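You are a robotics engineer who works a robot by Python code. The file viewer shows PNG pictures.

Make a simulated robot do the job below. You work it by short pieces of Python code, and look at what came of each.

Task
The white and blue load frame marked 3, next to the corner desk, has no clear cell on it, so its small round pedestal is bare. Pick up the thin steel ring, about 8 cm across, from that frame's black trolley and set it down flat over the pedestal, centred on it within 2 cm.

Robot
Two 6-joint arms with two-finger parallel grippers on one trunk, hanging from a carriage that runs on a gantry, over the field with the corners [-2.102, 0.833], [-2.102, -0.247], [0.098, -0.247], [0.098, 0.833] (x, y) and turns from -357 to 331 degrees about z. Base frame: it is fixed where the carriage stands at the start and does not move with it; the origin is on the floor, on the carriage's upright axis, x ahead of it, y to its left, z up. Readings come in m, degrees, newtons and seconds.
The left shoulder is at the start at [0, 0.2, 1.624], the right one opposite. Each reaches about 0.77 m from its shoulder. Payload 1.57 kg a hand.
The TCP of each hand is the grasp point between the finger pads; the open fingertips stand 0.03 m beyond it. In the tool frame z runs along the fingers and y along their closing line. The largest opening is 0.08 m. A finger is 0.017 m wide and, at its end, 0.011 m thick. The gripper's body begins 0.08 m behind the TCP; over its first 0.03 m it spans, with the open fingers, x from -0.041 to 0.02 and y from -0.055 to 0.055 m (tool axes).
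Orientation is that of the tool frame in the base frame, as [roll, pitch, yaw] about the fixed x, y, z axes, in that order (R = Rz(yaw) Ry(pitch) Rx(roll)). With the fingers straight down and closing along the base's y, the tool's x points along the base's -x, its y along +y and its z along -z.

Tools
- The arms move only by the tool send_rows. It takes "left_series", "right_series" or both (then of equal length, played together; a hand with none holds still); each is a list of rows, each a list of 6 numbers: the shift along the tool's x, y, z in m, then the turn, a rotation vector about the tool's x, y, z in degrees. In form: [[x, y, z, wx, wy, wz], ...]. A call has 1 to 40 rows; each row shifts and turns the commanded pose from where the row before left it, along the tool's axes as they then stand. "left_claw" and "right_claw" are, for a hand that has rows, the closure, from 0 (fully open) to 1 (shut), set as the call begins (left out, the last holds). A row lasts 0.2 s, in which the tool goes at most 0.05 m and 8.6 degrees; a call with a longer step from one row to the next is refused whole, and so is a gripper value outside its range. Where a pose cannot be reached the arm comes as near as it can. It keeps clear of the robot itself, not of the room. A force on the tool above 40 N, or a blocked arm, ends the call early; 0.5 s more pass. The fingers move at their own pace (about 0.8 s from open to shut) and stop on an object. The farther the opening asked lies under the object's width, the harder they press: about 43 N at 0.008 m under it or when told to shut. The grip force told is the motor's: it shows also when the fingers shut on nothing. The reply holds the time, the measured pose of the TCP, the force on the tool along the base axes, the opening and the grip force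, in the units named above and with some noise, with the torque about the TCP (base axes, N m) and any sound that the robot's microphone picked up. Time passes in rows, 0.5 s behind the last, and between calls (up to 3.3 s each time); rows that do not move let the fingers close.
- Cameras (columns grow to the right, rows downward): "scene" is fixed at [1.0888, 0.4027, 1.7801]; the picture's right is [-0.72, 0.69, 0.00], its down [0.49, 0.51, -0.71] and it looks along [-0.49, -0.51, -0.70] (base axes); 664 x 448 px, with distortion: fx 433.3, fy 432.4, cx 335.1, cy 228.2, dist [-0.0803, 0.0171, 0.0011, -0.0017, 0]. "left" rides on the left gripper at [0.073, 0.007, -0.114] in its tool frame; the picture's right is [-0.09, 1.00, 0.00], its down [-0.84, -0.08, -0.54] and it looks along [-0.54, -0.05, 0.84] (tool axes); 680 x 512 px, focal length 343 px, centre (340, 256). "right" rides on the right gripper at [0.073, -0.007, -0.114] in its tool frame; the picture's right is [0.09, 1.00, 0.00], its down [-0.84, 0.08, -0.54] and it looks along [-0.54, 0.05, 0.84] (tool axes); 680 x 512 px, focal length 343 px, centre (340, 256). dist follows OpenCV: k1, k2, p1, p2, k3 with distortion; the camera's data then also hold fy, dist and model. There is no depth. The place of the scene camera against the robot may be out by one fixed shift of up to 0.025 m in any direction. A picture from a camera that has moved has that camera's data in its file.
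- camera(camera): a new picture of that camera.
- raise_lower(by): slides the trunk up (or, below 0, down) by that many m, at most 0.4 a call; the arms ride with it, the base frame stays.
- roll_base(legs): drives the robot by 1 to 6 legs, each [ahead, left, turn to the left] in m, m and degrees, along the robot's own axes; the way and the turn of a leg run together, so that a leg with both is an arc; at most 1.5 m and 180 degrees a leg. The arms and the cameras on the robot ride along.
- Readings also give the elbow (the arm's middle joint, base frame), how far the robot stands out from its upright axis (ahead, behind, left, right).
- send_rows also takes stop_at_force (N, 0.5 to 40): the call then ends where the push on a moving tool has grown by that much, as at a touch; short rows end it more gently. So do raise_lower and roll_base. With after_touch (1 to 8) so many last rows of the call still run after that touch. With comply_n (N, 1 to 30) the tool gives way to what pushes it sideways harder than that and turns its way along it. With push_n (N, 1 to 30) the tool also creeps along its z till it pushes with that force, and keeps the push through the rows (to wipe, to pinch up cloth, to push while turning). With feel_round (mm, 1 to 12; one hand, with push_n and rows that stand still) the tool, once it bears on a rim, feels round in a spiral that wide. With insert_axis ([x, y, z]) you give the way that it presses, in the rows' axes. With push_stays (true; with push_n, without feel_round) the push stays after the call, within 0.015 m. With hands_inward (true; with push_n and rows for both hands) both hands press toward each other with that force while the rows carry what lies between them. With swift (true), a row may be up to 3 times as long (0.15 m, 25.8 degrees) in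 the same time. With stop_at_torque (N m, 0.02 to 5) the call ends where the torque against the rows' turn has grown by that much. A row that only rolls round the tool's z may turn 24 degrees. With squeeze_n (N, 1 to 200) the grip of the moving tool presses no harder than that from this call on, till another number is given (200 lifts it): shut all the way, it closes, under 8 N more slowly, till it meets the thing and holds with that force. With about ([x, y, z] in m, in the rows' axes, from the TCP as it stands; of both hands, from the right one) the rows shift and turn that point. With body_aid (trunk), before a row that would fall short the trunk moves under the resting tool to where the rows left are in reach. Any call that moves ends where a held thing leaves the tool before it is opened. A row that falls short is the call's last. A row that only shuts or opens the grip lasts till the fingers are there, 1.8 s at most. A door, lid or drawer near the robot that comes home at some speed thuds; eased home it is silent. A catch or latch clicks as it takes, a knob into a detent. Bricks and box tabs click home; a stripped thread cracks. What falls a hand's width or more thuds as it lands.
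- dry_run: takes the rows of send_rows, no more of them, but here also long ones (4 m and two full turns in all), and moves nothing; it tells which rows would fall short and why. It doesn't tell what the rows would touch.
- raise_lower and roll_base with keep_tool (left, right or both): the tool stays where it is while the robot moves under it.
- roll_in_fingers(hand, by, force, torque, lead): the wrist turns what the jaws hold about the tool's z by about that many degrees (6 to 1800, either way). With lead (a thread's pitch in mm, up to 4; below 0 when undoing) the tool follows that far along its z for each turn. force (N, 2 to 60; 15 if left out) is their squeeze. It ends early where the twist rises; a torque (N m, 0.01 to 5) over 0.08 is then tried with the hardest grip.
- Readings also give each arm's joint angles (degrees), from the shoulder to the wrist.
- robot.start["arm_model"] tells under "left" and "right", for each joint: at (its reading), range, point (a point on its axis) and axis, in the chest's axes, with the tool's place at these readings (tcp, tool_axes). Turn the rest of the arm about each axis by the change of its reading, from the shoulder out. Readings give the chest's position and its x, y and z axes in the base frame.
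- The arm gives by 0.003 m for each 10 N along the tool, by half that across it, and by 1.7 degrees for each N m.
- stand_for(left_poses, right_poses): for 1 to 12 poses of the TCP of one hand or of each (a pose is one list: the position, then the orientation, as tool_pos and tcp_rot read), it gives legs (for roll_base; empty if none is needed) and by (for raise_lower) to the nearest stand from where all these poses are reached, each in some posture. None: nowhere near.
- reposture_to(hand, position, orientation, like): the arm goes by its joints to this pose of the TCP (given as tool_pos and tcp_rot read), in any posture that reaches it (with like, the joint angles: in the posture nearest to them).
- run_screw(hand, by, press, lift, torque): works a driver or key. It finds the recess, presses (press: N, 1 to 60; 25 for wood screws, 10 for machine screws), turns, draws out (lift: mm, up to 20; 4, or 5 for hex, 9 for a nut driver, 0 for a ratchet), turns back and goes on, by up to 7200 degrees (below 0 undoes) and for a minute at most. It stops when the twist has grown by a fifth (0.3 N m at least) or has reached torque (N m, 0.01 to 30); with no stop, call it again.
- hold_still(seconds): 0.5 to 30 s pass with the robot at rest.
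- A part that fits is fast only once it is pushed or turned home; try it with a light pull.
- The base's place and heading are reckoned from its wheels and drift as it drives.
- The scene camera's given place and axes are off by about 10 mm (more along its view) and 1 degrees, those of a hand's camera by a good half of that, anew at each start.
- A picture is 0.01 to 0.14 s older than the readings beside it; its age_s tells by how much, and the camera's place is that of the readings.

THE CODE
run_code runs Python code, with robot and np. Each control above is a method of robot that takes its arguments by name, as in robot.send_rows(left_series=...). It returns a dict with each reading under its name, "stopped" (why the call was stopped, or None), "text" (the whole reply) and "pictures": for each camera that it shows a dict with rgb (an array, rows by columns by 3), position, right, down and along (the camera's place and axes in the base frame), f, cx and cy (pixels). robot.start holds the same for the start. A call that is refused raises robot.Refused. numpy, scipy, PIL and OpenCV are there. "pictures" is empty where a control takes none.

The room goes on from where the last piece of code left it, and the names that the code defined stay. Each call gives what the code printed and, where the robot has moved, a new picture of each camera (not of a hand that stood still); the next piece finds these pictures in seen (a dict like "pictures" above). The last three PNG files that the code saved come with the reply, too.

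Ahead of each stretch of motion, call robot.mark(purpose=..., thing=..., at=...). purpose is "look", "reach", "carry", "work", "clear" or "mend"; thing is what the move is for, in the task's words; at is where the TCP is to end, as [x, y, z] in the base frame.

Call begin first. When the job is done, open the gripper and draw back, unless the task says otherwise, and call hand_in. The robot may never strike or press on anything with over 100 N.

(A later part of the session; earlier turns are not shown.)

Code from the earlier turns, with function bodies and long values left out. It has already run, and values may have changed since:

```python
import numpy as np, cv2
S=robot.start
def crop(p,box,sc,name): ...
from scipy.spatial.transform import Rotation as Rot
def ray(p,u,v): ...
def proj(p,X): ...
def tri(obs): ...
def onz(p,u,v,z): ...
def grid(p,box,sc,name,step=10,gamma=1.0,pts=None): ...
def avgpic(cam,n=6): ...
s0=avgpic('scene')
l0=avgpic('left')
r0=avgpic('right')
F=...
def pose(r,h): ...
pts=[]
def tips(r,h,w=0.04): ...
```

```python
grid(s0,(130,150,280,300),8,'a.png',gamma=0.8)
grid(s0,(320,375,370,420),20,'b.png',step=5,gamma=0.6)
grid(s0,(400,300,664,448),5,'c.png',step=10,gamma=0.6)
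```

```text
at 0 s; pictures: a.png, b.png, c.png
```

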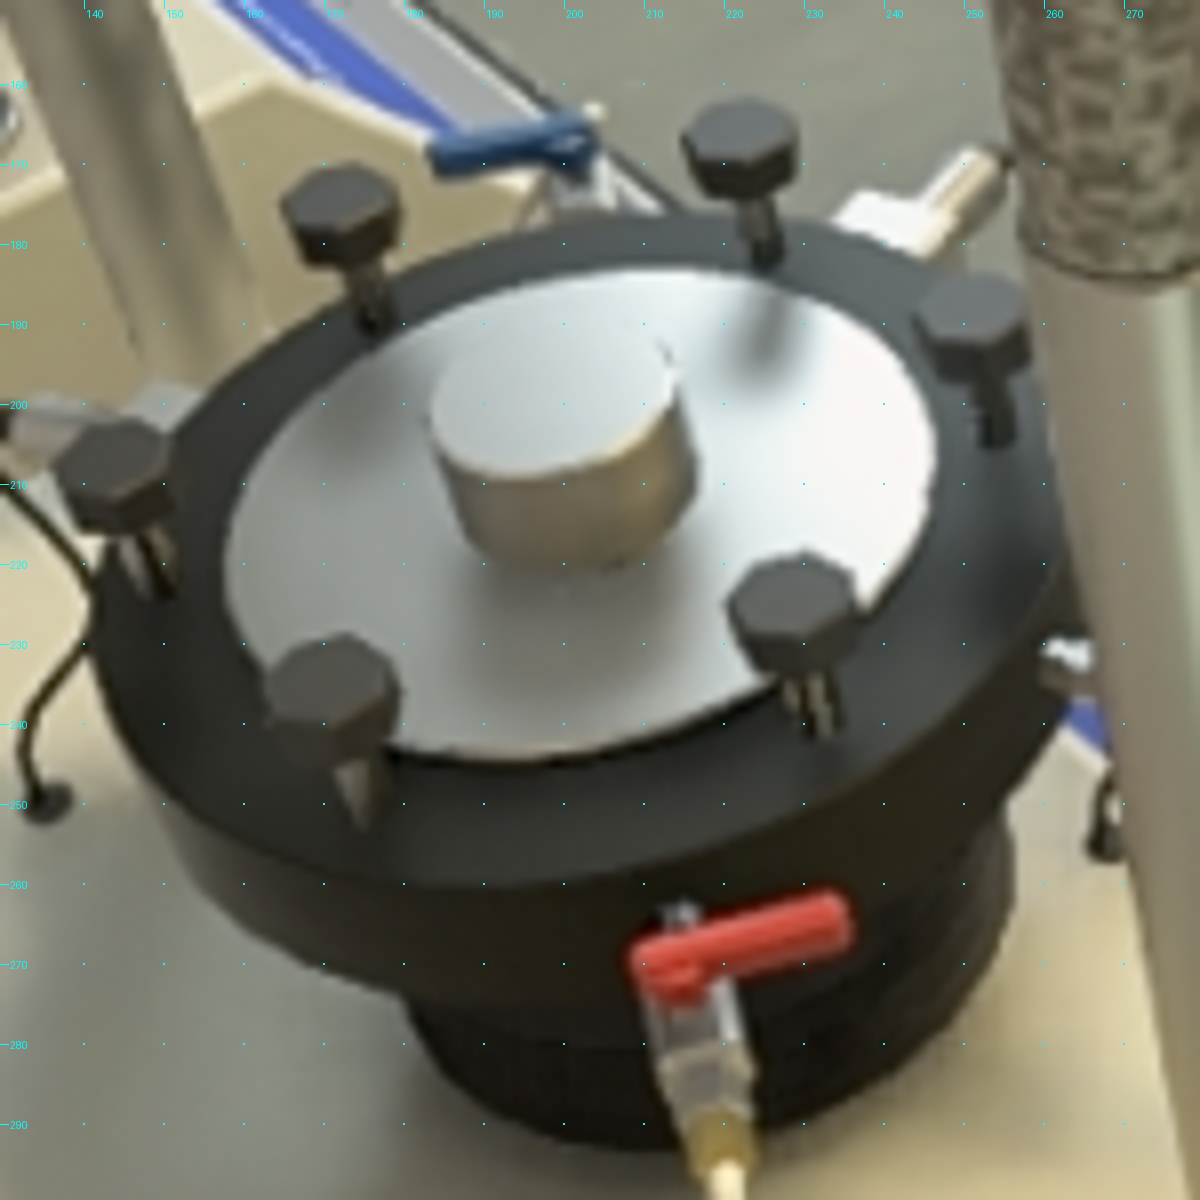

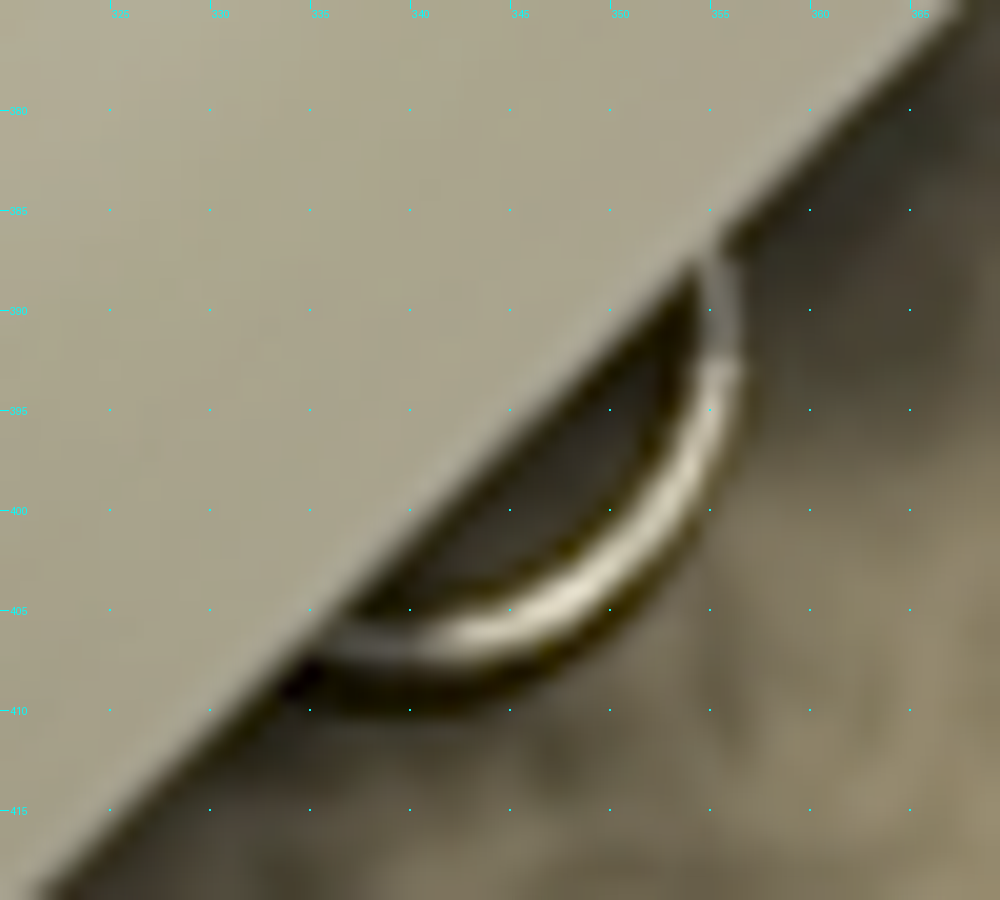

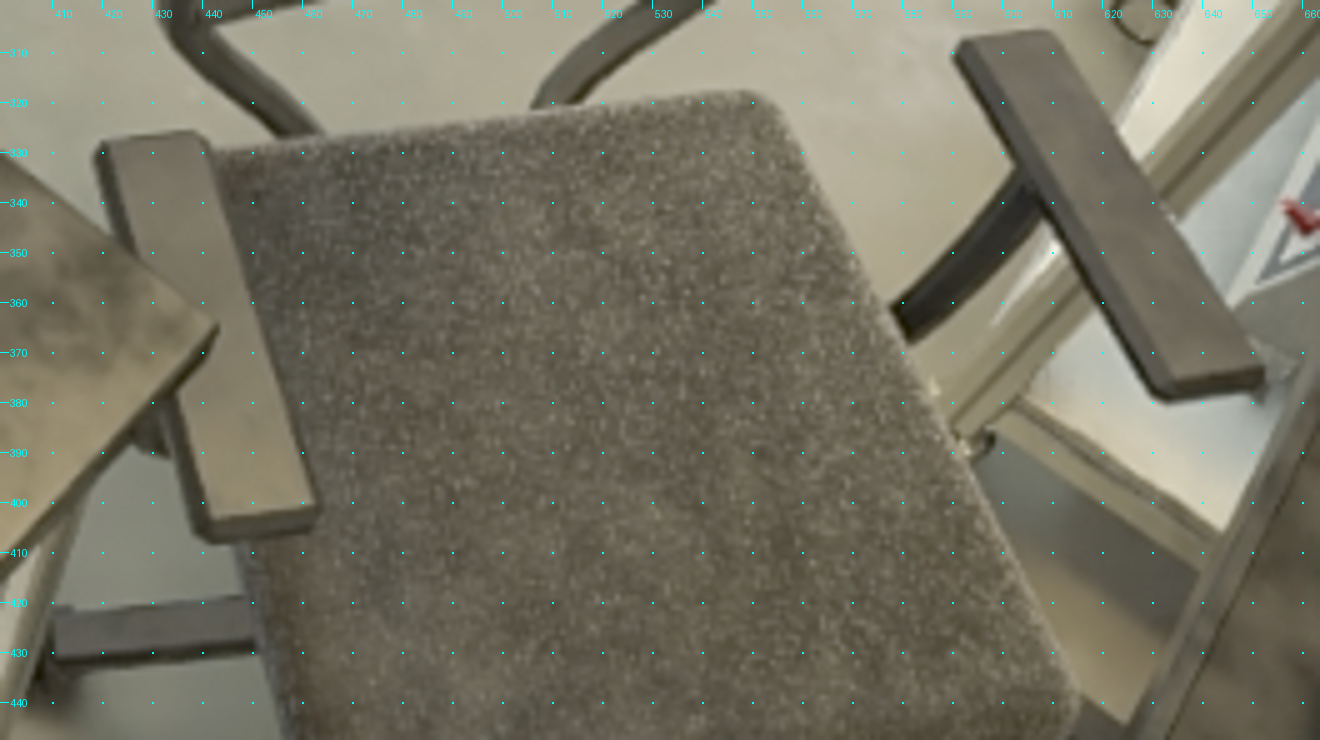

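```python
from scipy.optimize import least_squares
def corr(p,x):
    q=dict(p);Rc=np.stack([p['right'],p['down'],p['along']],1)
    U,_,Vt=np.linalg.svd(Rc);Rc=U@Vt
    q['position']=p['position']+Rc@x[:3]
    R2=Rc@Rot.from_rotvec(x[3:6]).as_matrix()
    q['right'],q['down'],q['along']=R2.T
    return q
rd=[robot.camera(camera='scene') for i in range(8)]
print(rd[0].keys())
def avgpose(rs,h):
    return np.mean([r[h+'_tool_pos'] for r in rs],0),Rot.from_euler('xyz',[r[h+'_tcp_rot'] for r in rs],degrees=True).mean().as_matrix()
# mount from start
MOUNT={}
for h in ['left','right']:
    p,R=pose(S,h);c=S['pictures'][h]
    MOUNT[h]=(R.T@(c['position']-p),R.T@np.stack([c['right'],c['down'],c['along']],1))
    print(h,MOUNT[h])
print(l0['position'],r0['position'])
```

```text
dict_keys(['stopped', 'text', 'taken', 'pictures'])
left (array([ 0.07167276,  0.0091    , -0.11459771]), array([[-9.26569385e-02, -8.37353532e-01, -5.38751865e-01],
       [ 9.95700000e-01, -7.75000000e-02, -5.07000000e-02],
       [ 6.79520805e-04, -5.41167684e-01,  8.40933171e-01]]))
right (array([ 0.07218807, -0.00632635, -0.11522617]), array([[ 0.09393562, -0.83900518, -0.53584066],
       [ 0.99553756,  0.07846282,  0.05173786],
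       [-0.00126395, -0.53833648,  0.8426365 ]]))
[0.2026 0.2085 1.0663] [ 0.2874 -0.2585  1.1149]
at 0 s; pictures: none, as the robot has not moved
```

```python
for h,sg in (('left',1),('right',-1)):
    Rm=np.array([[-0.0930*sg,-0.838,-0.5375],[0.9957,-0.078*sg,-0.0512*sg],[0,-0.540,0.8417]])
    U,_,Vt=np.linalg.svd(Rm)
    MOUNT[h]=(np.array([0.0728,0.007*sg,-0.1143]),U@Vt)
def toolcam(h):
    t,R=MOUNT[h];return dict(position=t,right=R[:,0],down=R[:,1],along=R[:,2],f=342.8,cx=339.5,cy=255.5)
def toolpose_from_cam(c,h):
    t,Rm=MOUNT[h];Rc=np.stack([c['right'],c['down'],c['along']],1);R=Rc@Rm.T
    return c['position']-R@t,R
for c in (l0,r0): c['cx']=339.5;c['cy']=255.5
l0['cam']='left';r0['cam']='right';s0['cam']='scene'
W=dict(F)
W.update({'d1':[(l0,133,68),(r0,324.5,202.5)],'d2':[(l0,197,61.5),(r0,381,207)],'d3':[(l0,196,97),(r0,384,231.5)],'d4':[(l0,130,103),(r0,322.5,227)],
'blue':[(l0,77.5,130),(r0,271.5,239)],
'arm1':[(s0,420.5,328.5),(l0,243,60),(r0,556,194)],
'arm2':[(s0,438.5,326),(l0,264,17),(r0,594,168)],
'arm3':[(s0,462,400.5),(l0,412,110)],
'arm4':[(s0,441.5,403.5),(l0,387,135)],
})
G={ # symmetric gripper points: left(-y,+y), right(-y,+y), guess
's1':([(106.3,464.7),(569.5,443.5)],[(109.3,438.7),(499.3,455.3)],[0.02,0.04,-0.09]),
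's2':([(205.5,460),(459,448.3)],[(201.7,442.3),(415.7,451.5)],[0.02,0.02,-0.09]),
'tip':([(251,205),(429.7,189.5)],[(239,203.5),(408.5,217.5)],[0.0085,0.04,0.03]),
'tip2':([(258.3,236),(428,222)],[(241.5,236),(403,247)],[-0.0085,0.04,0.03]),
}
FT=[('right',-1,(348,170)),('right',1,(371.2,184.5)),('left',-1,(488,246)),('left',1,(521.5,267))]
wk=list(W);gk=list(G)
CI={'scene':0,'left':1,'right':2}
def res(x,verbose=False):
    c=x[:18].reshape(3,6);Xw=x[18:18+3*len(wk)].reshape(-1,3);Xg=x[18+3*len(wk):].reshape(-1,3)
    r=[c[0,:3]/0.015,c[0,3:]/np.radians(0.8),c[1,:3]/0.005,c[1,3:]/np.radians(0.5),c[2,:3]/0.005,c[2,3:]/np.radians(0.5)]
    for k,X in zip(wk,Xw):
        for p,u,v in W[k]:
            e=proj(corr(p,c[CI[p['cam']]]),X)[0]-[u,v]; r.append(e/(2 if k.startswith('arm') else 1))
            if verbose: print(k,p['cam'],X.round(3),e.round(1))
    for k,X in zip(gk,Xg):
        for i,h in enumerate(['left','right']):
            e=proj(corr(toolcam(h),c[CI[h]]),[X*[1,-1,1],X])-np.array(G[k][i]); r.append(e.ravel()/(2 if k=='tip2' else 1))
            if verbose: print(k,h,X.round(4),e.round(1).ravel())
        if k.startswith('tip'): r.append((X-G[k][2])/[0.001,0.0007,0.002])
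    for h,sy,uv in FT:
        p,R=toolpose_from_cam(l0 if h=='left' else r0,h)
        e=proj(corr(s0,c[0]),p+R@[0,sy*0.0445,0.03])[0]-uv;r.append(e)
        if verbose: print(h,sy,e.round(1))
    return np.concatenate(r)
x0=np.concatenate([np.zeros(18)]+[tri(W[k])[0] for k in wk]+[G[k][2] for k in gk])
sol=least_squares(res,x0,loss='soft_l1',f_scale=2,x_scale=0.01)
res(sol.x,True);C=sol.x[:18].reshape(3,6);print((C[:,:3]*1000).round(1),np.degrees(C[:,3:]).round(2))
```

```text
trolley corner scene [0.551 0.222 0.758] [-0.  -0.3]
trolley corner left [0.551 0.222 0.758] [ 0.2 -0. ]
trolley corner right [0.551 0.222 0.758] [-0.1  0. ]
screw scene [0.646 0.121 0.945] [-0.2  0.4]
screw left [0.646 0.121 0.945] [-0.2  0.4]
screw right [0.646 0.121 0.945] [ 0.1 -0.3]
frame bottom corner scene [0.636 0.13  0.838] [-0.2 -0.3]
frame bottom corner left [0.636 0.13  0.838] [ 0.1 -0.5]
frame bottom corner right [0.636 0.13  0.838] [0.  0.3]
frame knee scene [0.635 0.129 0.93 ] [0.2 0. ]
frame knee left [0.635 0.129 0.93 ] [-0. -0.]
frame knee right [0.635 0.129 0.93 ] [-0.1  0.1]
3 left [0.635 0.085 0.882] [-0.  -0.1]
3 right [0.635 0.085 0.882] [0. 0.]
plinth left [0.65  0.12  0.815] [-0.  -0.1]
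plinth right [0.65  0.12  0.815] [0.  0.1]
stopper left [0.605 0.078 0.771] [0.  0.1]
stopper right [0.605 0.078 0.771] [-0.  -0.1]
trolley corner low left [0.551 0.223 0.727] [-0.1 -0.3]
trolley corner low right [0.551 0.223 0.727] [0.1 0.4]
d1 left [ 0.632 -0.252  0.328] [0.1 0.2]
d1 right [ 0.632 -0.252  0.328] [-0.  -0.3]
d2 left [ 0.634 -0.109  0.326] [-0. -0.]
d2 right [ 0.634 -0.109  0.326] [0. 0.]
d3 left [ 0.657 -0.108  0.413] [-0.  -0.1]
d3 right [ 0.657 -0.108  0.413] [0.  0.1]
d4 left [ 0.657 -0.252  0.412] [0.1 0.2]
d4 right [ 0.657 -0.252  0.412] [-0.  -0.3]
blue left [ 0.669 -0.362  0.464] [-0.  -0.1]
blue right [ 0.669 -0.362  0.464] [0.  0.1]
arm1 scene [0.449 0.086 0.652] [-1.1 -0.2]
arm1 left [0.449 0.086 0.652] [-0.2 -1. ]
arm1 right [0.449 0.086 0.652] [0.4 1.3]
arm2 scene [0.406 0.124 0.65 ] [0.  1.3]
arm2 left [0.406 0.124 0.65 ] [-0.7 -0.3]
arm2 right [0.406 0.124 0.65 ] [0.5 0.6]
arm3 scene [0.544 0.301 0.656] [-0. -0.]
arm3 left [0.544 0.301 0.656] [ 0. -0.]
arm4 scene [0.587 0.267 0.654] [-0. -0.]
arm4 left [0.587 0.267 0.654] [ 0. -0.]
s1 left [ 0.0176  0.0342 -0.0868] [ 0.  0. -0. -0.]
s1 right [ 0.0176  0.0342 -0.0868] [ 0.   0.4  0.1 -0.4]
s2 left [ 0.0173  0.0188 -0.0867] [-0.1 -0.1  0.1 -0.1]
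s2 right [ 0.0173  0.0188 -0.0867] [-0.   0.3 -0.2 -0.2]
tip left [0.0084 0.0402 0.0295] [-0.3  0.1  0.2  0.3]
tip right [0.0084 0.0402 0.0295] [ 0.6  0.1 -0.1 -0.6]
tip2 left [-0.0083  0.0403  0.0297] [0.3 0.9 0.2 1.3]
tip2 right [-0.0083  0.0403  0.0297] [ 0.2 -1.5 -1.  -0.7]
right -1 [0.6 0.4]
right 1 [-0.  -0.3]
left -1 [0.4 0.5]
left 1 [-0.5 -0.6]
[[-0.4 16.4 20.7]
 [-0.3  2.8  2.8]
 [ 6.9 -1.6 -7. ]] [[-0.91  0.01  0.76]
 [ 0.02 -0.13 -0.1 ]
 [ 0.02  0.25  0.39]]
at 0 s; pictures: none, as the robot has not moved
```

```python
sc,lc,rc=corr(s0,C[0]),corr(l0,C[1]),corr(r0,C[2])
def onpl(p,u,v,ax,val):
    o,r=ray(p,u,v);return o+r*(val-o[ax])/r[ax]
np.set_printoptions(precision=4,suppress=True)
print('side bottom edge',[onz(sc,u,v,0.838) for u,v in [(395.5,347),(355,386.5),(322,418.5),(304,435.5)]])
print('side bottom edge L',[onz(lc,u,v,0.838) for u,v in [(304,262),(311,279),(318,299),(329.5,329.5)]])
print('top corner',[onpl(sc,u,v,1,0.130) for u,v in [(354,323),(270,395),(219,439)]])
print('trolley edge',[onz(sc,u,v,0.758) for u,v in [(443,364.5),(366,447)]],[onz(lc,u,v,0.758) for u,v in [(362.3,172.5),(367.5,327),(0,204)]],onz(rc,228,272,0.758))
ringS=[(355.3,388),(355.5,392),(355,395),(353.6,398.5),(351,402),(348,404.3),(345,405.8),(341,406.6),(337,406.3)]
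ringL=[(306,264),(310,264.7),(313,265.7),(316,267.2),(318.3,269.5),(319,272),(318,275),(315,277.8),(312,279)]
def rr(x):
    return [np.hypot(*(onz(p,u,v,x[2])[:2]-x[:2]))-x[3] for p,L in ((sc,ringS),(lc,ringL)) for u,v in L]
s=least_squares(rr,[0.8,0.11,0.78,0.04]);print('ring',s.x,np.array(s.fun)*1000)
for zt in (1.02,1.03,1.04):
    print(zt,'post base',onz(sc,295.7,339,zt+0.005), 'far frame post',onz(sc,120,166,zt+.005))
disc=[(157.5,221),(162,206),(172,194.5),(190,185.5),(210,183),(230,186),(242,195),(246.5,207),(243,219),(225,234.5),(210,241),(193,244.3),(180,243)]
ped=[(183,201),(186,206.5),(193,209),(202,208),(210,203.5),(214,197),(212,192.5),(186,195)]
def circ(p,L,z):
    X=np.array([onz(p,u,v,z)[:2] for u,v in L])
    s=least_squares(lambda x:np.hypot(*(X-x[:2]).T)-x[2],[*X.mean(0),0.04]);return s.x,np.abs(s.fun).max()
for z in (1.12,1.14,1.16,1.18,1.2,1.22):
    print(z,circ(sc,disc,z),circ(sc,ped,z))
print('chair back', tri([(sc,447,215),(rc,528,50)]))
print('monitor corner ray',[onpl(sc,272,413,1,y) for y in (0.22,0.25,0.28,0.3)])
print('monitor lower corner',[onpl(lc,374.5,389,0,x) for x in (0.85,0.9,0.95,1.0,1.05,1.1)])
print('desk corner',onz(lc,377,260,0.76),'pc',onz(lc,393,284,0.76))
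X=onz(lc,393,284,0.76);T=onpl(lc,400,332,0,X[0]);print(T,onz(lc,403,362,T[2]))
```

```text
side bottom edge [array([0.6368, 0.131 , 0.838 ]), array([0.7738, 0.1311, 0.838 ]), array([0.8735, 0.1314, 0.838 ]), array([0.9235, 0.1311, 0.838 ])]
side bottom edge L [array([0.637 , 0.1305, 0.838 ]), array([0.6958, 0.1314, 0.838 ]), array([0.7827, 0.1305, 0.838 ]), array([0.9752, 0.1304, 0.838 ])]
top corner [array([0.785 , 0.13  , 1.1086]), array([0.9692, 0.13  , 1.1112]), array([1.0631, 0.13  , 1.1102])]
trolley edge [array([0.5514, 0.2229, 0.758 ]), array([0.8295, 0.2211, 0.758 ])] [array([0.5507, 0.222 , 0.758 ]), array([1.243 , 0.2211, 0.758 ]), array([ 0.5494, -0.28  ,  0.758 ])] [ 0.5496 -0.3695  0.758 ]
ring [0.7871 0.0952 0.7799 0.0378] [ 0.1326  0.0068  0.0545  0.1955  0.3913  0.3482  0.5025  0.2471 -0.3297
 -0.4317  0.1432  0.1624  0.2    -0.329  -0.9103 -0.8143  0.3177  0.1131]
1.02 post base [0.8497 0.0418 1.025 ] far frame post [ 0.8484 -0.7228  1.025 ]
1.03 post base [0.8529 0.0467 1.035 ] far frame post [ 0.8517 -0.7074  1.035 ]
1.04 post base [0.8562 0.0517 1.045 ] far frame post [ 0.8549 -0.692   1.045 ]
1.12 (array([ 0.8226, -0.289 ,  0.096 ]), np.float64(0.0023664566205044008)) (array([ 0.8061, -0.3293,  0.0339]), np.float64(0.0005103732268946851))
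1.14 (array([ 0.8309, -0.2673,  0.0929]), np.float64(0.0022917920930224517)) (array([ 0.8149, -0.3063,  0.0328]), np.float64(0.0004942703430711737))
1.16 (array([ 0.8392, -0.2456,  0.0899]), np.float64(0.0022171275658933454)) (array([ 0.8238, -0.2833,  0.0317]), np.float64(0.00047816745925887555))
1.18 (array([ 0.8476, -0.2238,  0.0869]), np.float64(0.002142463038953088)) (array([ 0.8326, -0.2602,  0.0307]), np.float64(0.00046206457550974564))
1.2 (array([ 0.8559, -0.2021,  0.0839]), np.float64(0.002067798511877869)) (array([ 0.8415, -0.2372,  0.0296]), np.float64(0.00044596169172242406))
1.22 (array([ 0.8643, -0.1803,  0.0808]), np.float64(0.0019931339845716545)) (array([ 0.8504, -0.2142,  0.0285]), np.float64(0.00042985880795841716))
chair back (array([ 0.241 , -0.0724,  0.843 ]), [array([-18.3,   4.3]), array([ 90.8, -59.4])])
monitor corner ray [array([1.012, 0.22 , 1.284]), array([1.0245, 0.25  , 1.3623]), array([1.0369, 0.28  , 1.4406]), array([1.0452, 0.3   , 1.4928])]
monitor lower corner [array([0.85  , 0.2194, 0.9869]), array([0.9   , 0.2203, 0.9807]), array([0.95  , 0.2212, 0.9744]), array([1.    , 0.2221, 0.9682]), array([1.05 , 0.223, 0.962]), array([1.1   , 0.2239, 0.9557])]
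desk corner [0.7978 0.2443 0.76  ] pc [0.9199 0.2817 0.76  ]
[0.9199 0.2836 0.8695] [1.2379 0.315  0.8695]
at 0 s; pictures: none, as the robot has not moved
```

```python
print('post',onz(sc,295.7,339,1.115))
for z in (1.25,1.255,1.26,1.28,1.285,1.29): print(z,circ(sc,disc,z),circ(sc,ped,z))
A1=[onz(sc,u,v,0.653) for u,v in [(420.5,328.5),(438.5,326),(462,400.5),(441.5,403.5)]]
A2=[onz(sc,u,v,0.653) for u,v in [(609.5,305.5),(592.5,307.5),(634,375.5),(652,373)]]
print(np.array(A1),np.array(A2))
m=(np.mean(A1,0)+np.mean(A2,0))/2;n=np.mean(A2,0)-np.mean(A1,0);n/=np.linalg.norm(n);print(m,n)
def sym(a,b):
    f=lambda X:np.r_[proj(sc,X)[0]-a,proj(sc,X-2*n*((X-m)@n))[0]-b]
    s=least_squares(f,[0.2,0,0.9]);X=s.x;return X,X-2*n*((X-m)@n),s.fun
print(sym((449,216),(584,206)))
print(sym((436,302),(546,292)))
o,r=ray(sc,512,198);print('top mid',o+r*((m-o)@n)/(r@n))
grid(s0,(410,170,620,340),6,'a.png',gamma=0.7)
AM=S['arm_model']
def fk(h,q,full=False):
    M=AM[h];R=np.eye(3);t=np.zeros(3);pts=[]
    for i in range(7):
        a=np.array(M['axis'][i],float);p=np.array(M['point'][i]);pts.append(R@p+t)
        if np.linalg.norm(a)<.5: continue
        Ri=Rot.from_rotvec(a/np.linalg.norm(a)*np.radians(q[i]-M['at'][i])).as_matrix()
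        t=t+R@(p-Ri@p);R=R@Ri
    P_=R@np.array(M['tcp'])+t;Rt=R@np.array(M['tool_axes']).T
    return (P_,Rt,np.array(pts)) if full else (P_,Rt)
print(fk('left',S['left_joint angles']),pose(S,'left'))
def Rz(a): return Rot.from_euler('z',a,degrees=True).as_matrix()
idx=[0,1,3,4,5,6]
def ik(h,p,R,stand,q0):
    x,y,th,z=stand;pc=Rz(-th)@(p-[x,y,z]);Rc=Rz(-th)@R
    rg=np.array(AM[h]['range'])[idx]
    def f(v):
        q=np.zeros(7);q[idx]=v;a,b=fk(h,q);return np.r_[(a-pc)*1000,np.degrees(Rot.from_matrix(b@Rc.T).as_rotvec())*3]
    s=least_squares(f,np.clip(np.array(q0,float)[idx],rg[:,0]+.01,rg[:,1]-.01),bounds=(rg[:,0],rg[:,1]))
    q=np.zeros(7);q[idx]=s.x;return q,np.linalg.norm(s.fun)
def Rtool(head,lean):  # fingers point toward heading 'head', leaning 'lean' from straight down; camera below
    return Rz(head)@Rot.from_euler('xyz',[180,lean,180],degrees=True).as_matrix()
ringc=np.array([0.787,0.095,0.758])
for phi,lean in [(25,48),(35,48)]:
    R=Rtool(phi-90,lean);tip=ringc+[0.0378*np.cos(np.radians(phi)),0.0378*np.sin(np.radians(phi)),0.01];p=tip-R[:,2]*0.026
    for th in (-70,-90):
        for yb in (0.2,0.3,0.4):
            for z in (1.224,1.17):
                q,e=ik('left',p,R,(0.098,yb,th,z),[70,40,0,40,-50,-40,0]);print(phi,th,yb,z,q.round(0),round(e,1))
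```

```text
post [0.8789 0.0861 1.115 ]
1.25 (array([ 0.8768, -0.1477,  0.0763]), np.float64(0.0018811371943217026)) (array([ 0.8636, -0.1797,  0.0269]), np.float64(0.0004057044822578619))
1.255 (array([ 0.8788, -0.1423,  0.0755]), np.float64(0.0018624710624585428)) (array([ 0.8659, -0.174 ,  0.0267]), np.float64(0.0004016787613046087))
1.26 (array([ 0.8809, -0.1368,  0.0748]), np.float64(0.0018438049306605253)) (array([ 0.8681, -0.1682,  0.0264]), np.float64(0.00039765304039168434))
1.28 (array([ 0.8893, -0.1151,  0.0717]), np.float64(0.0017691404038031044)) (array([ 0.8769, -0.1452,  0.0253]), np.float64(0.0003815501566175952))
1.285 (array([ 0.8914, -0.1097,  0.071 ]), np.float64(0.0017504742720742955)) (array([ 0.8791, -0.1394,  0.0251]), np.float64(0.0003775244356740218))
1.29 (array([ 0.8934, -0.1042,  0.0702]), np.float64(0.0017318081401589552)) (array([ 0.8814, -0.1337,  0.0248]), np.float64(0.00037349871469886595))
[[0.4484 0.0894 0.653 ]
 [0.4044 0.1218 0.653 ]
 [0.5428 0.3003 0.653 ]
 [0.5866 0.2669 0.653 ]] [[-0.0309  0.4626  0.653 ]
 [ 0.0149  0.4261  0.653 ]
 [ 0.1521  0.6068  0.653 ]
 [ 0.1085  0.6421  0.653 ]]
[0.2784 0.3645 0.653 ] [-0.7876  0.6161  0.    ]
(array([ 0.2544, -0.0032,  0.9107]), array([-0.0728,  0.2527,  0.9107]), array([ 0.0578,  0.6804, -0.0599, -0.7127]))
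(array([0.2721, 0.036 , 0.547 ]), array([-0.039 ,  0.2794,  0.547 ]), array([ 0.1137,  1.061 , -0.1253, -1.0968]))
top mid [0.0598 0.085  0.9155]
(array([ 0.3212,  0.1996, -0.6242]), array([[-0.8771, -0.    ,  0.4803],
       [ 0.0001,  1.    ,  0.0001],
       [-0.4803,  0.0001, -0.8771]])) (array([0.3205, 0.1994, 1.0002]), array([[-0.8771,  0.    ,  0.4802],
       [ 0.    ,  1.    ,  0.    ],
       [-0.4802,  0.    , -0.8771]]))
25 -70 0.2 1.224 [  71.   56.    0.    5.   57.  -54. -100.] 0.0
25 -70 0.2 1.17 [ 71.  61.   0.   2.  56. -55. -96.] 27.0
25 -70 0.3 1.224 [ 59.  52.   0.  14.  54. -47. -85.] 3.8
25 -70 0.3 1.17 [ 60.  63.   0.   2.  55. -51. -87.] 13.0
25 -70 0.4 1.224 [ 46.  53.   0.  14.  49. -35. -73.] 24.2
25 -70 0.4 1.17 [ 47.  58.   0.  14.  46. -43. -69.] 3.5
25 -90 0.2 1.224 [  99.   56.    0.    2.   57.  -55. -106.] 16.7
25 -90 0.2 1.17 [ 96.  26.   0.  63.  51. -55. -80.] 73.3
25 -90 0.3 1.224 [  88.   56.    0.    2.   59.  -52. -100.] 6.2
25 -90 0.3 1.17 [ 85.  30.   0.  59.  48. -55. -71.] 48.6
25 -90 0.4 1.224 [ 75.  52.   0.  14.  54. -45. -82.] 0.9
25 -90 0.4 1.17 [ 75.  45.   0.  39.  45. -55. -66.] 17.6
35 -70 0.2 1.224 [ 69.  33.   0.  48.  47. -55. -72.] 15.8
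35 -70 0.2 1.17 [ 68.  26.   0.  68.  43. -55. -62.] 40.9
35 -70 0.3 1.224 [ 57.  37.   0.  45.  40. -50. -60.] 0.0
35 -70 0.3 1.17 [ 56.  33.   0.  61.  36. -55. -51.] 17.1
35 -70 0.4 1.224 [ 45.  52.   0.  14.  45. -29. -62.] 7.6
35 -70 0.4 1.17 [ 45.  44.   0.  44.  30. -48. -42.] 0.0
35 -90 0.2 1.224 [ 97.  28.   0.  54.  50. -55. -79.] 36.2
35 -90 0.2 1.17 [ 96.  20.   0.  74.  46. -55. -68.] 58.4
35 -90 0.3 1.224 [ 85.  29.   0.  56.  43. -55. -65.] 12.5
35 -90 0.3 1.17 [ 84.  24.   0.  72.  40. -55. -56.] 36.5
35 -90 0.4 1.224 [ 72.  36.   0.  47.  37. -48. -54.] 0.0
35 -90 0.4 1.17 [ 72.  33.   0.  63.  33. -55. -45.] 12.5
at 0 s; pictures: a.png
```

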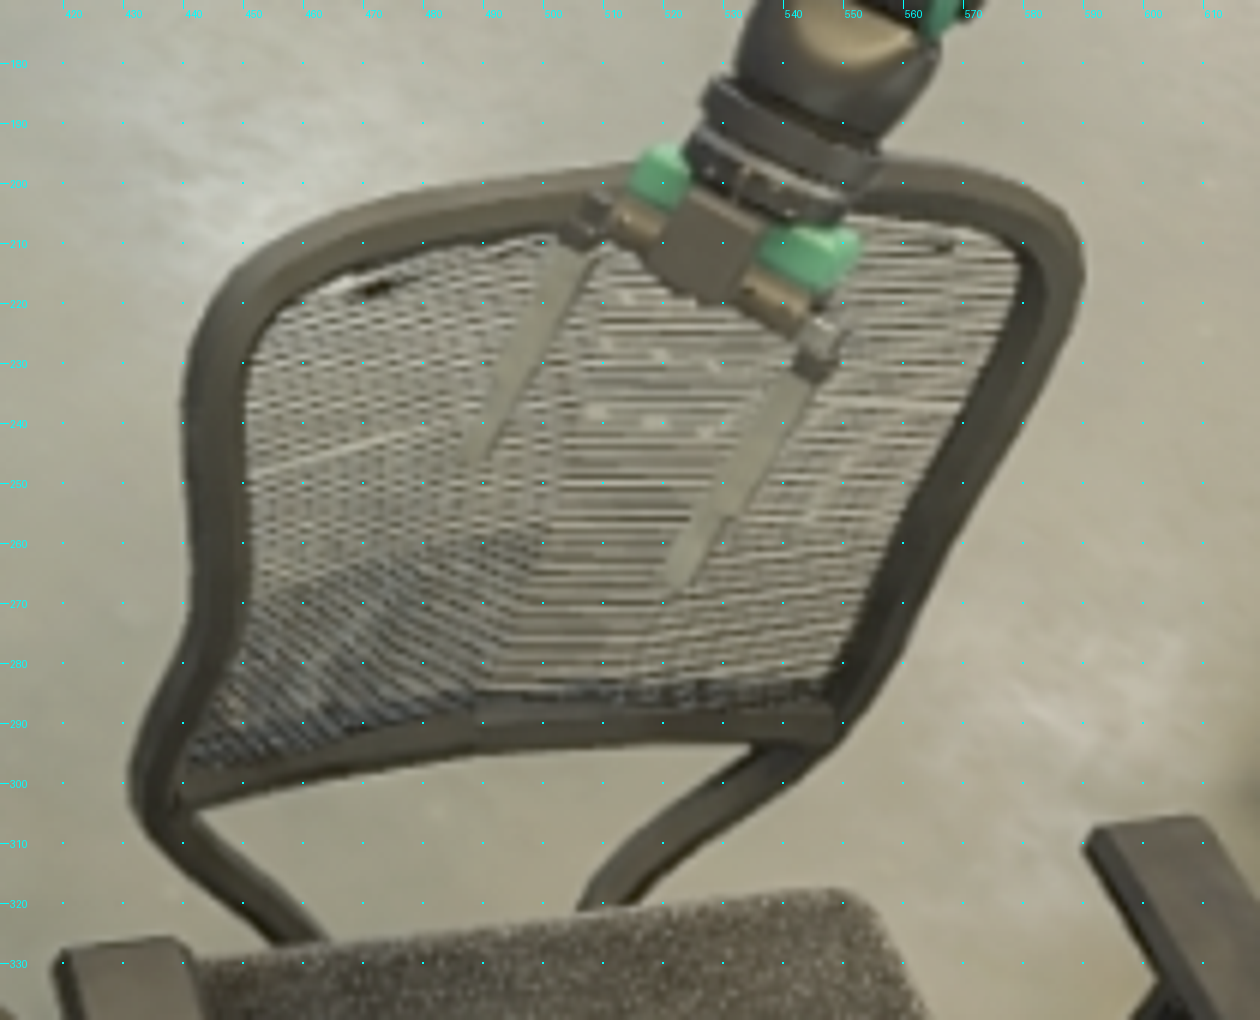

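```python
def boxpts(lo,hi,n=5):
    g=np.array(np.meshgrid(*[np.linspace(a,b,k) for a,b,k in zip(lo,hi,n if hasattr(n,'__len__') else [n]*3)])).reshape(3,-1).T;return g
def cyl(r,z0,z1): return np.array([[r*np.cos(a),r*np.sin(a),z] for a in np.linspace(0,2*np.pi,16,endpoint=False) for z in np.linspace(z0,z1,5)])
def grip(w):
    h=w/2
    return {'fing':np.r_[boxpts([-.0085,h,-0.01],[.0085,h+.011,.03],[2,2,9]),boxpts([-.0085,-h-.011,-.01],[.0085,-h,.03],[2,2,9]),boxpts([-.009,h,-0.08],[.009,h+.015,-.01],[2,2,15]),boxpts([-.009,-h-.015,-.08],[.009,-h,-.01],[2,2,15])],
    'rail':boxpts([-.028,-.042,-.115],[.02,.042,-.08]),'box':boxpts([-.041,-.02,-.115],[0,.02,-.08]),'cyl':cyl(.036,-.25,-.115),'cam':boxpts([.055,-.02,-.15],[.105,.034,-.10])}
def sdbox(X,lo,hi):
    d=np.maximum(np.array(lo)-X,X-np.array(hi));return np.linalg.norm(np.maximum(d,0),axis=1)+np.minimum(d.max(1),0)
OB={'body':([.635,-.41,.838],[1.07,.131,1.11]),'plinth':([.65,-.4,.815],[1.06,.12,.84]),'trolley':([.55,-.5,.727],[1.24,.222,.758]),'desk':([.79,.24,.73],[1.3,1,.762]),'pc':([.91,.27,.76],[1.3,.7,.875]),'mon':([.97,.215,.95],[1.06,.8,1.31]),'post':([.859,.066,1.1],[.899,.106,2])}
def clear(p,R,w):
    o={}
    for k,g in grip(w).items():
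        X=g@R.T+p;d={n:sdbox(X,*b).min() for n,b in OB.items() if not(k=='fing' and n=='trolley')};n=min(d,key=d.get);o[k]=(n,int(round(d[n]*1000)))
    return o
def graspose(c,phi,lean,low=0.004,r=0.036):
    R=Rtool(phi-90,lean);er=np.array([np.cos(np.radians(phi)),np.sin(np.radians(phi)),0]);et=np.array([-er[1],er[0],0])
    L=np.radians(lean);smid=(-0.017*np.cos(L)+(0.021-low)*np.tan(L))/2
    corner=c+er*r-et*smid+[0,0,low]
    return corner-R@[0.0085,0,0.03],R
for phi in (25,35,45,55):
    for lean in (45,50,55):
        p,R=graspose(ringc,phi,lean);print(phi,lean,p,clear(p,R,0.024))
p,R=pose(S,'right');pts=proj(sc,np.concatenate([v for k,v in grip(.08).items() if k!='cyl'])@R.T+p)
grid(s0,(330,90,400,200),8,'a.png',pts=pts,gamma=.6)
p,R=pose(S,'left');pts=proj(sc,np.concatenate([v for k,v in grip(.08).items() if k in('rail','box')])@R.T+p)
grid(s0,(480,150,580,270),8,'b.png',pts=pts,gamma=.6)
```

```text
25 45 [0.8143 0.1217 0.7892] {'fing': ('plinth', 2), 'rail': ('body', 6), 'box': ('body', 7), 'cyl': ('body', 37), 'cam': ('desk', 24)}
25 50 [0.8142 0.1219 0.7878] {'fing': ('plinth', 5), 'rail': ('body', 12), 'box': ('body', 14), 'cyl': ('body', 45), 'cam': ('desk', 11)}
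25 55 [0.8144 0.1215 0.7862] {'fing': ('plinth', 8), 'rail': ('body', 18), 'box': ('body', 20), 'cyl': ('body', 52), 'cam': ('desk', 5)}
35 45 [0.8092 0.1261 0.7892] {'fing': ('plinth', 2), 'rail': ('body', 1), 'box': ('body', 6), 'cyl': ('body', 32), 'cam': ('trolley', 30)}
35 50 [0.8091 0.1262 0.7878] {'fing': ('plinth', 5), 'rail': ('body', 7), 'box': ('body', 12), 'cyl': ('body', 39), 'cam': ('trolley', 17)}
35 55 [0.8094 0.1258 0.7862] {'fing': ('plinth', 8), 'rail': ('body', 11), 'box': ('body', 18), 'cyl': ('body', 45), 'cam': ('trolley', 9)}
45 45 [0.8035 0.1294 0.7892] {'fing': ('plinth', 1), 'rail': ('body', -5), 'box': ('body', 4), 'cyl': ('body', 25), 'cam': ('trolley', 28)}
45 50 [0.8034 0.1295 0.7878] {'fing': ('plinth', 3), 'rail': ('body', -1), 'box': ('body', 9), 'cyl': ('body', 31), 'cam': ('trolley', 14)}
45 55 [0.8037 0.1292 0.7862] {'fing': ('plinth', 6), 'rail': ('body', 4), 'box': ('body', 14), 'cyl': ('body', 36), 'cam': ('trolley', 0)}
55 45 [0.7972 0.1318 0.7892] {'fing': ('plinth', -2), 'rail': ('body', -13), 'box': ('body', 0), 'cyl': ('body', 15), 'cam': ('trolley', 28)}
55 50 [0.7971 0.1319 0.7878] {'fing': ('plinth', 1), 'rail': ('body', -9), 'box': ('body', 5), 'cyl': ('body', 19), 'cam': ('trolley', 14)}
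55 55 [0.7975 0.1316 0.7862] {'fing': ('plinth', 3), 'rail': ('body', -5), 'box': ('body', 8), 'cyl': ('body', 23), 'cam': ('trolley', 0)}
at 0 s; pictures: a.png, b.png
```

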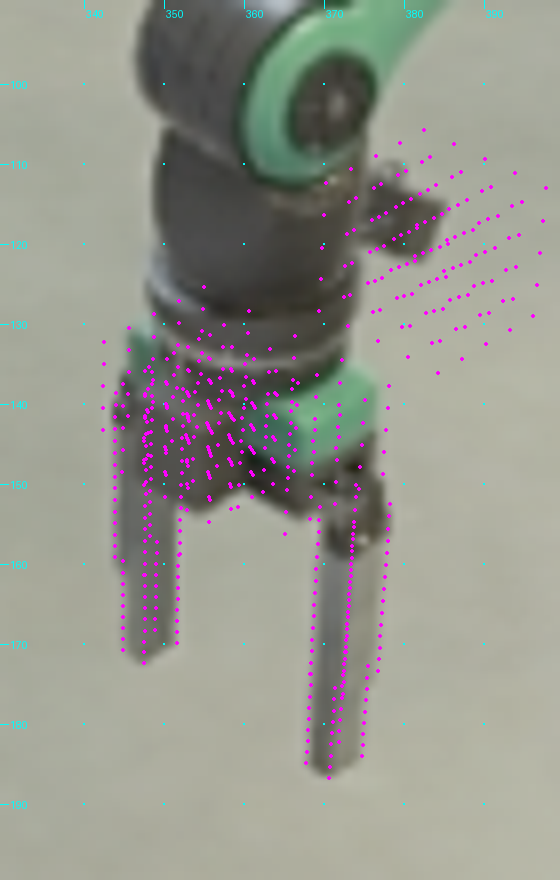

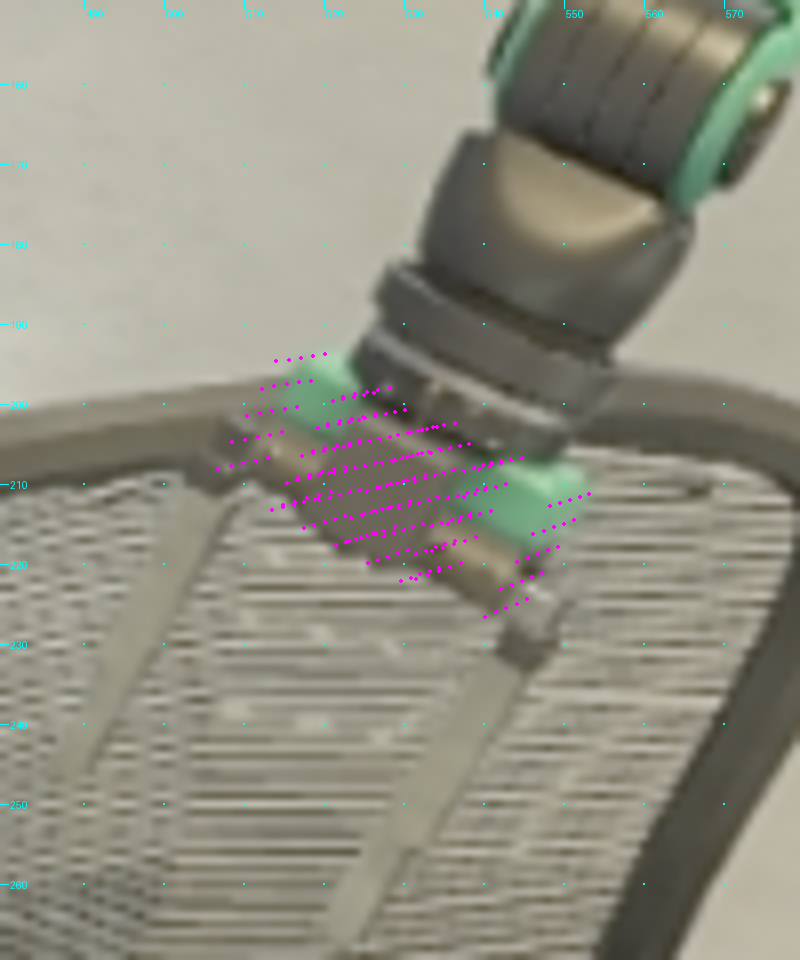

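```python
rg=np.array(AM['left']['range'])
chairtop=np.array([[0.275,-0.005],[0.2,0.0],[0.06,0.085],[-0.055,0.2],[-0.085,0.275]])
ct=np.concatenate([np.linspace(a,b,10) for a,b in zip(chairtop[:-1],chairtop[1:])])
CH=np.concatenate([np.c_[ct,np.full(len(ct),z)] for z in np.linspace(.5,.93,20)])
def rightclear(stand):
    x,y,th,z=stand;p,R,pts=fk('right',S['right_joint angles'],True);pts=np.r_[pts,[p]]
    L=np.concatenate([np.linspace(a,b,8) for a,b in zip(pts[:-1],pts[1:])]+[[p+R@[.06,0,-.13]]])@Rz(th).T+[x,y,z]
    return np.linalg.norm(L[:,None]-CH[None],axis=2).min()-0.055
pg,Rg=graspose(ringc,32,52)
print(clear(pg,Rg,0.02))
po,Ro=graspose(ringc+[-0.04,0.1,0.006],45,52)
for th in (-75,-85,-95):
  for yb in (0.35,0.42,0.5):
    for z in (1.224,1.19,1.16):
        st=(0.092,yb,th,z)
        q,e=ik('left',pg,Rg,st,[70,40,0,40,50,-40,-60]);q2,e2=ik('left',po,Ro,st,q)
        print(st,q.round(0),round(e,1),q2.round(0),round(e2,1),round(rightclear(st),3))
```

```text
{'fing': ('plinth', 6), 'rail': ('body', 10), 'box': ('body', 15), 'cyl': ('body', 44), 'cam': ('trolley', 16)}
(0.092, 0.35, -75, 1.224) [ 59.  46.   0.  25.  54. -40. -75.] 0.0 [ 67.  17.   0.  78.  36. -55. -47.] 0.9 0.041
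(0.092, 0.35, -75, 1.19) [ 59.  39.   0.  46.  43. -51. -59.] 0.0 [ 66.  15.   0.  86.  34. -55. -43.] 14.3 0.028
(0.092, 0.35, -75, 1.16) [ 59.  38.   0.  55.  39. -55. -53.] 4.9 [ 66.  13.   0.  92.  32. -55. -40.] 25.6 0.013
(0.092, 0.42, -75, 1.224) [ 50.  51.   0.  14.  55. -28. -72.] 15.9 [ 63.  52.   0.   2.  77. -37. -97.] 55.9 -0.005
(0.092, 0.42, -75, 1.19) [ 50.  55.   0.  14.  52. -33. -69.] 0.8 [ 64.  56.   0.   2.  68. -44. -88.] 70.8 -0.017
(0.092, 0.42, -75, 1.16) [ 51.  46.   0.  40.  37. -46. -50.] 0.0 [ 56.  19.   0.  87.  24. -55. -30.] 13.3 -0.026
(0.092, 0.5, -75, 1.224) [ 40.  53.   0.  14.  43. -20. -56.] 47.2 [ 49.  54.   0.   2.  71. -21. -82.] 37.7 -0.044
(0.092, 0.5, -75, 1.19) [ 41.  56.   0.  14.  41. -24. -54.] 31.5 [ 50.  58.   0.   2.  59. -28. -70.] 54.1 -0.05
(0.092, 0.5, -75, 1.16) [ 41.  59.   0.  14.  40. -27. -51.] 19.2 [ 51.  63.   0.   2.  49. -35. -60.] 65.9 -0.049
(0.092, 0.35, -85, 1.224) [ 73.  38.   0.  41.  49. -49. -69.] 0.0 [ 82.  14.   0.  81.  39. -55. -53.] 9.1 0.047
(0.092, 0.35, -85, 1.19) [ 73.  35.   0.  54.  43. -55. -60.] 3.2 [ 81.  12.   0.  88.  37. -55. -48.] 21.8 0.031
(0.092, 0.35, -85, 1.16) [ 72.  33.   0.  62.  42. -55. -56.] 17.0 [ 81.  10.   0.  94.  35. -55. -45.] 32.6 0.019
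(0.092, 0.42, -85, 1.224) [ 64.  50.   0.  14.  58. -33. -78.] 2.1 [  79.   51.    0.    2.   77.  -44. -101.] 62.9 0.012
(0.092, 0.42, -85, 1.19) [ 64.  42.   0.  42.  41. -46. -56.] 0.0 [ 71.  16.   0.  86.  29. -55. -37.] 8.3 0.003
(0.092, 0.42, -85, 1.16) [ 64.  40.   0.  53.  37. -53. -49.] 0.0 [ 71.  15.   0.  91.  28. -55. -34.] 19.9 -0.007
(0.092, 0.5, -85, 1.224) [ 54.  52.   0.  14.  49. -23. -64.] 28.3 [ 65.  52.   0.   2.  77. -29. -91.] 51.3 -0.017
(0.092, 0.5, -85, 1.19) [ 55.  55.   0.  14.  47. -28. -61.] 12.8 [ 66.  57.   0.   2.  65. -36. -80.] 67.0 -0.021
(0.092, 0.5, -85, 1.16) [ 55.  58.   0.  14.  45. -32. -58.] 0.8 [ 67.  62.   0.   2.  56. -43. -71.] 78.4 -0.021
(0.092, 0.35, -95, 1.224) [ 87.  36.   0.  45.  49. -53. -71.] 0.0 [ 97.  12.   0.  81.  43. -55. -58.] 16.9 0.055
(0.092, 0.35, -95, 1.19) [ 87.  32.   0.  56.  46. -55. -64.] 13.3 [ 96.  10.   0.  89.  40. -55. -53.] 29.1 0.041
(0.092, 0.35, -95, 1.16) [ 86.  29.   0.  65.  44. -55. -59.] 26.3 [ 96.   9.   0.  95.  39. -55. -49.] 39.4 0.027
(0.092, 0.42, -95, 1.224) [ 78.  42.   0.  33.  50. -43. -70.] 0.0 [ 87.  15.   0.  80.  35. -55. -47.] 1.6 0.03
(0.092, 0.42, -95, 1.19) [ 78.  38.   0.  50.  42. -52. -57.] 0.0 [ 86.  13.   0.  87.  33. -55. -43.] 14.8 0.019
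(0.092, 0.42, -95, 1.16) [ 78.  36.   0.  58.  39. -55. -52.] 6.9 [ 86.  12.   0.  93.  32. -55. -39.] 26.0 0.009
(0.092, 0.5, -95, 1.224) [ 68.  51.   0.  14.  54. -27. -71.] 15.4 [ 81.  52.   0.   2.  78. -36. -97.] 58.0 0.023
(0.092, 0.5, -95, 1.19) [ 69.  55.   0.  14.  51. -32. -68.] 0.3 [ 82.  56.   0.   2.  69. -43. -87.] 73.1 0.022
(0.092, 0.5, -95, 1.16) [ 69.  46.   0.  40.  36. -45. -48.] 0.0 [ 74.  18.   0.  88.  23. -55. -28.] 12.3 0.022
at 0 s; pictures: none, as the robot has not moved
```

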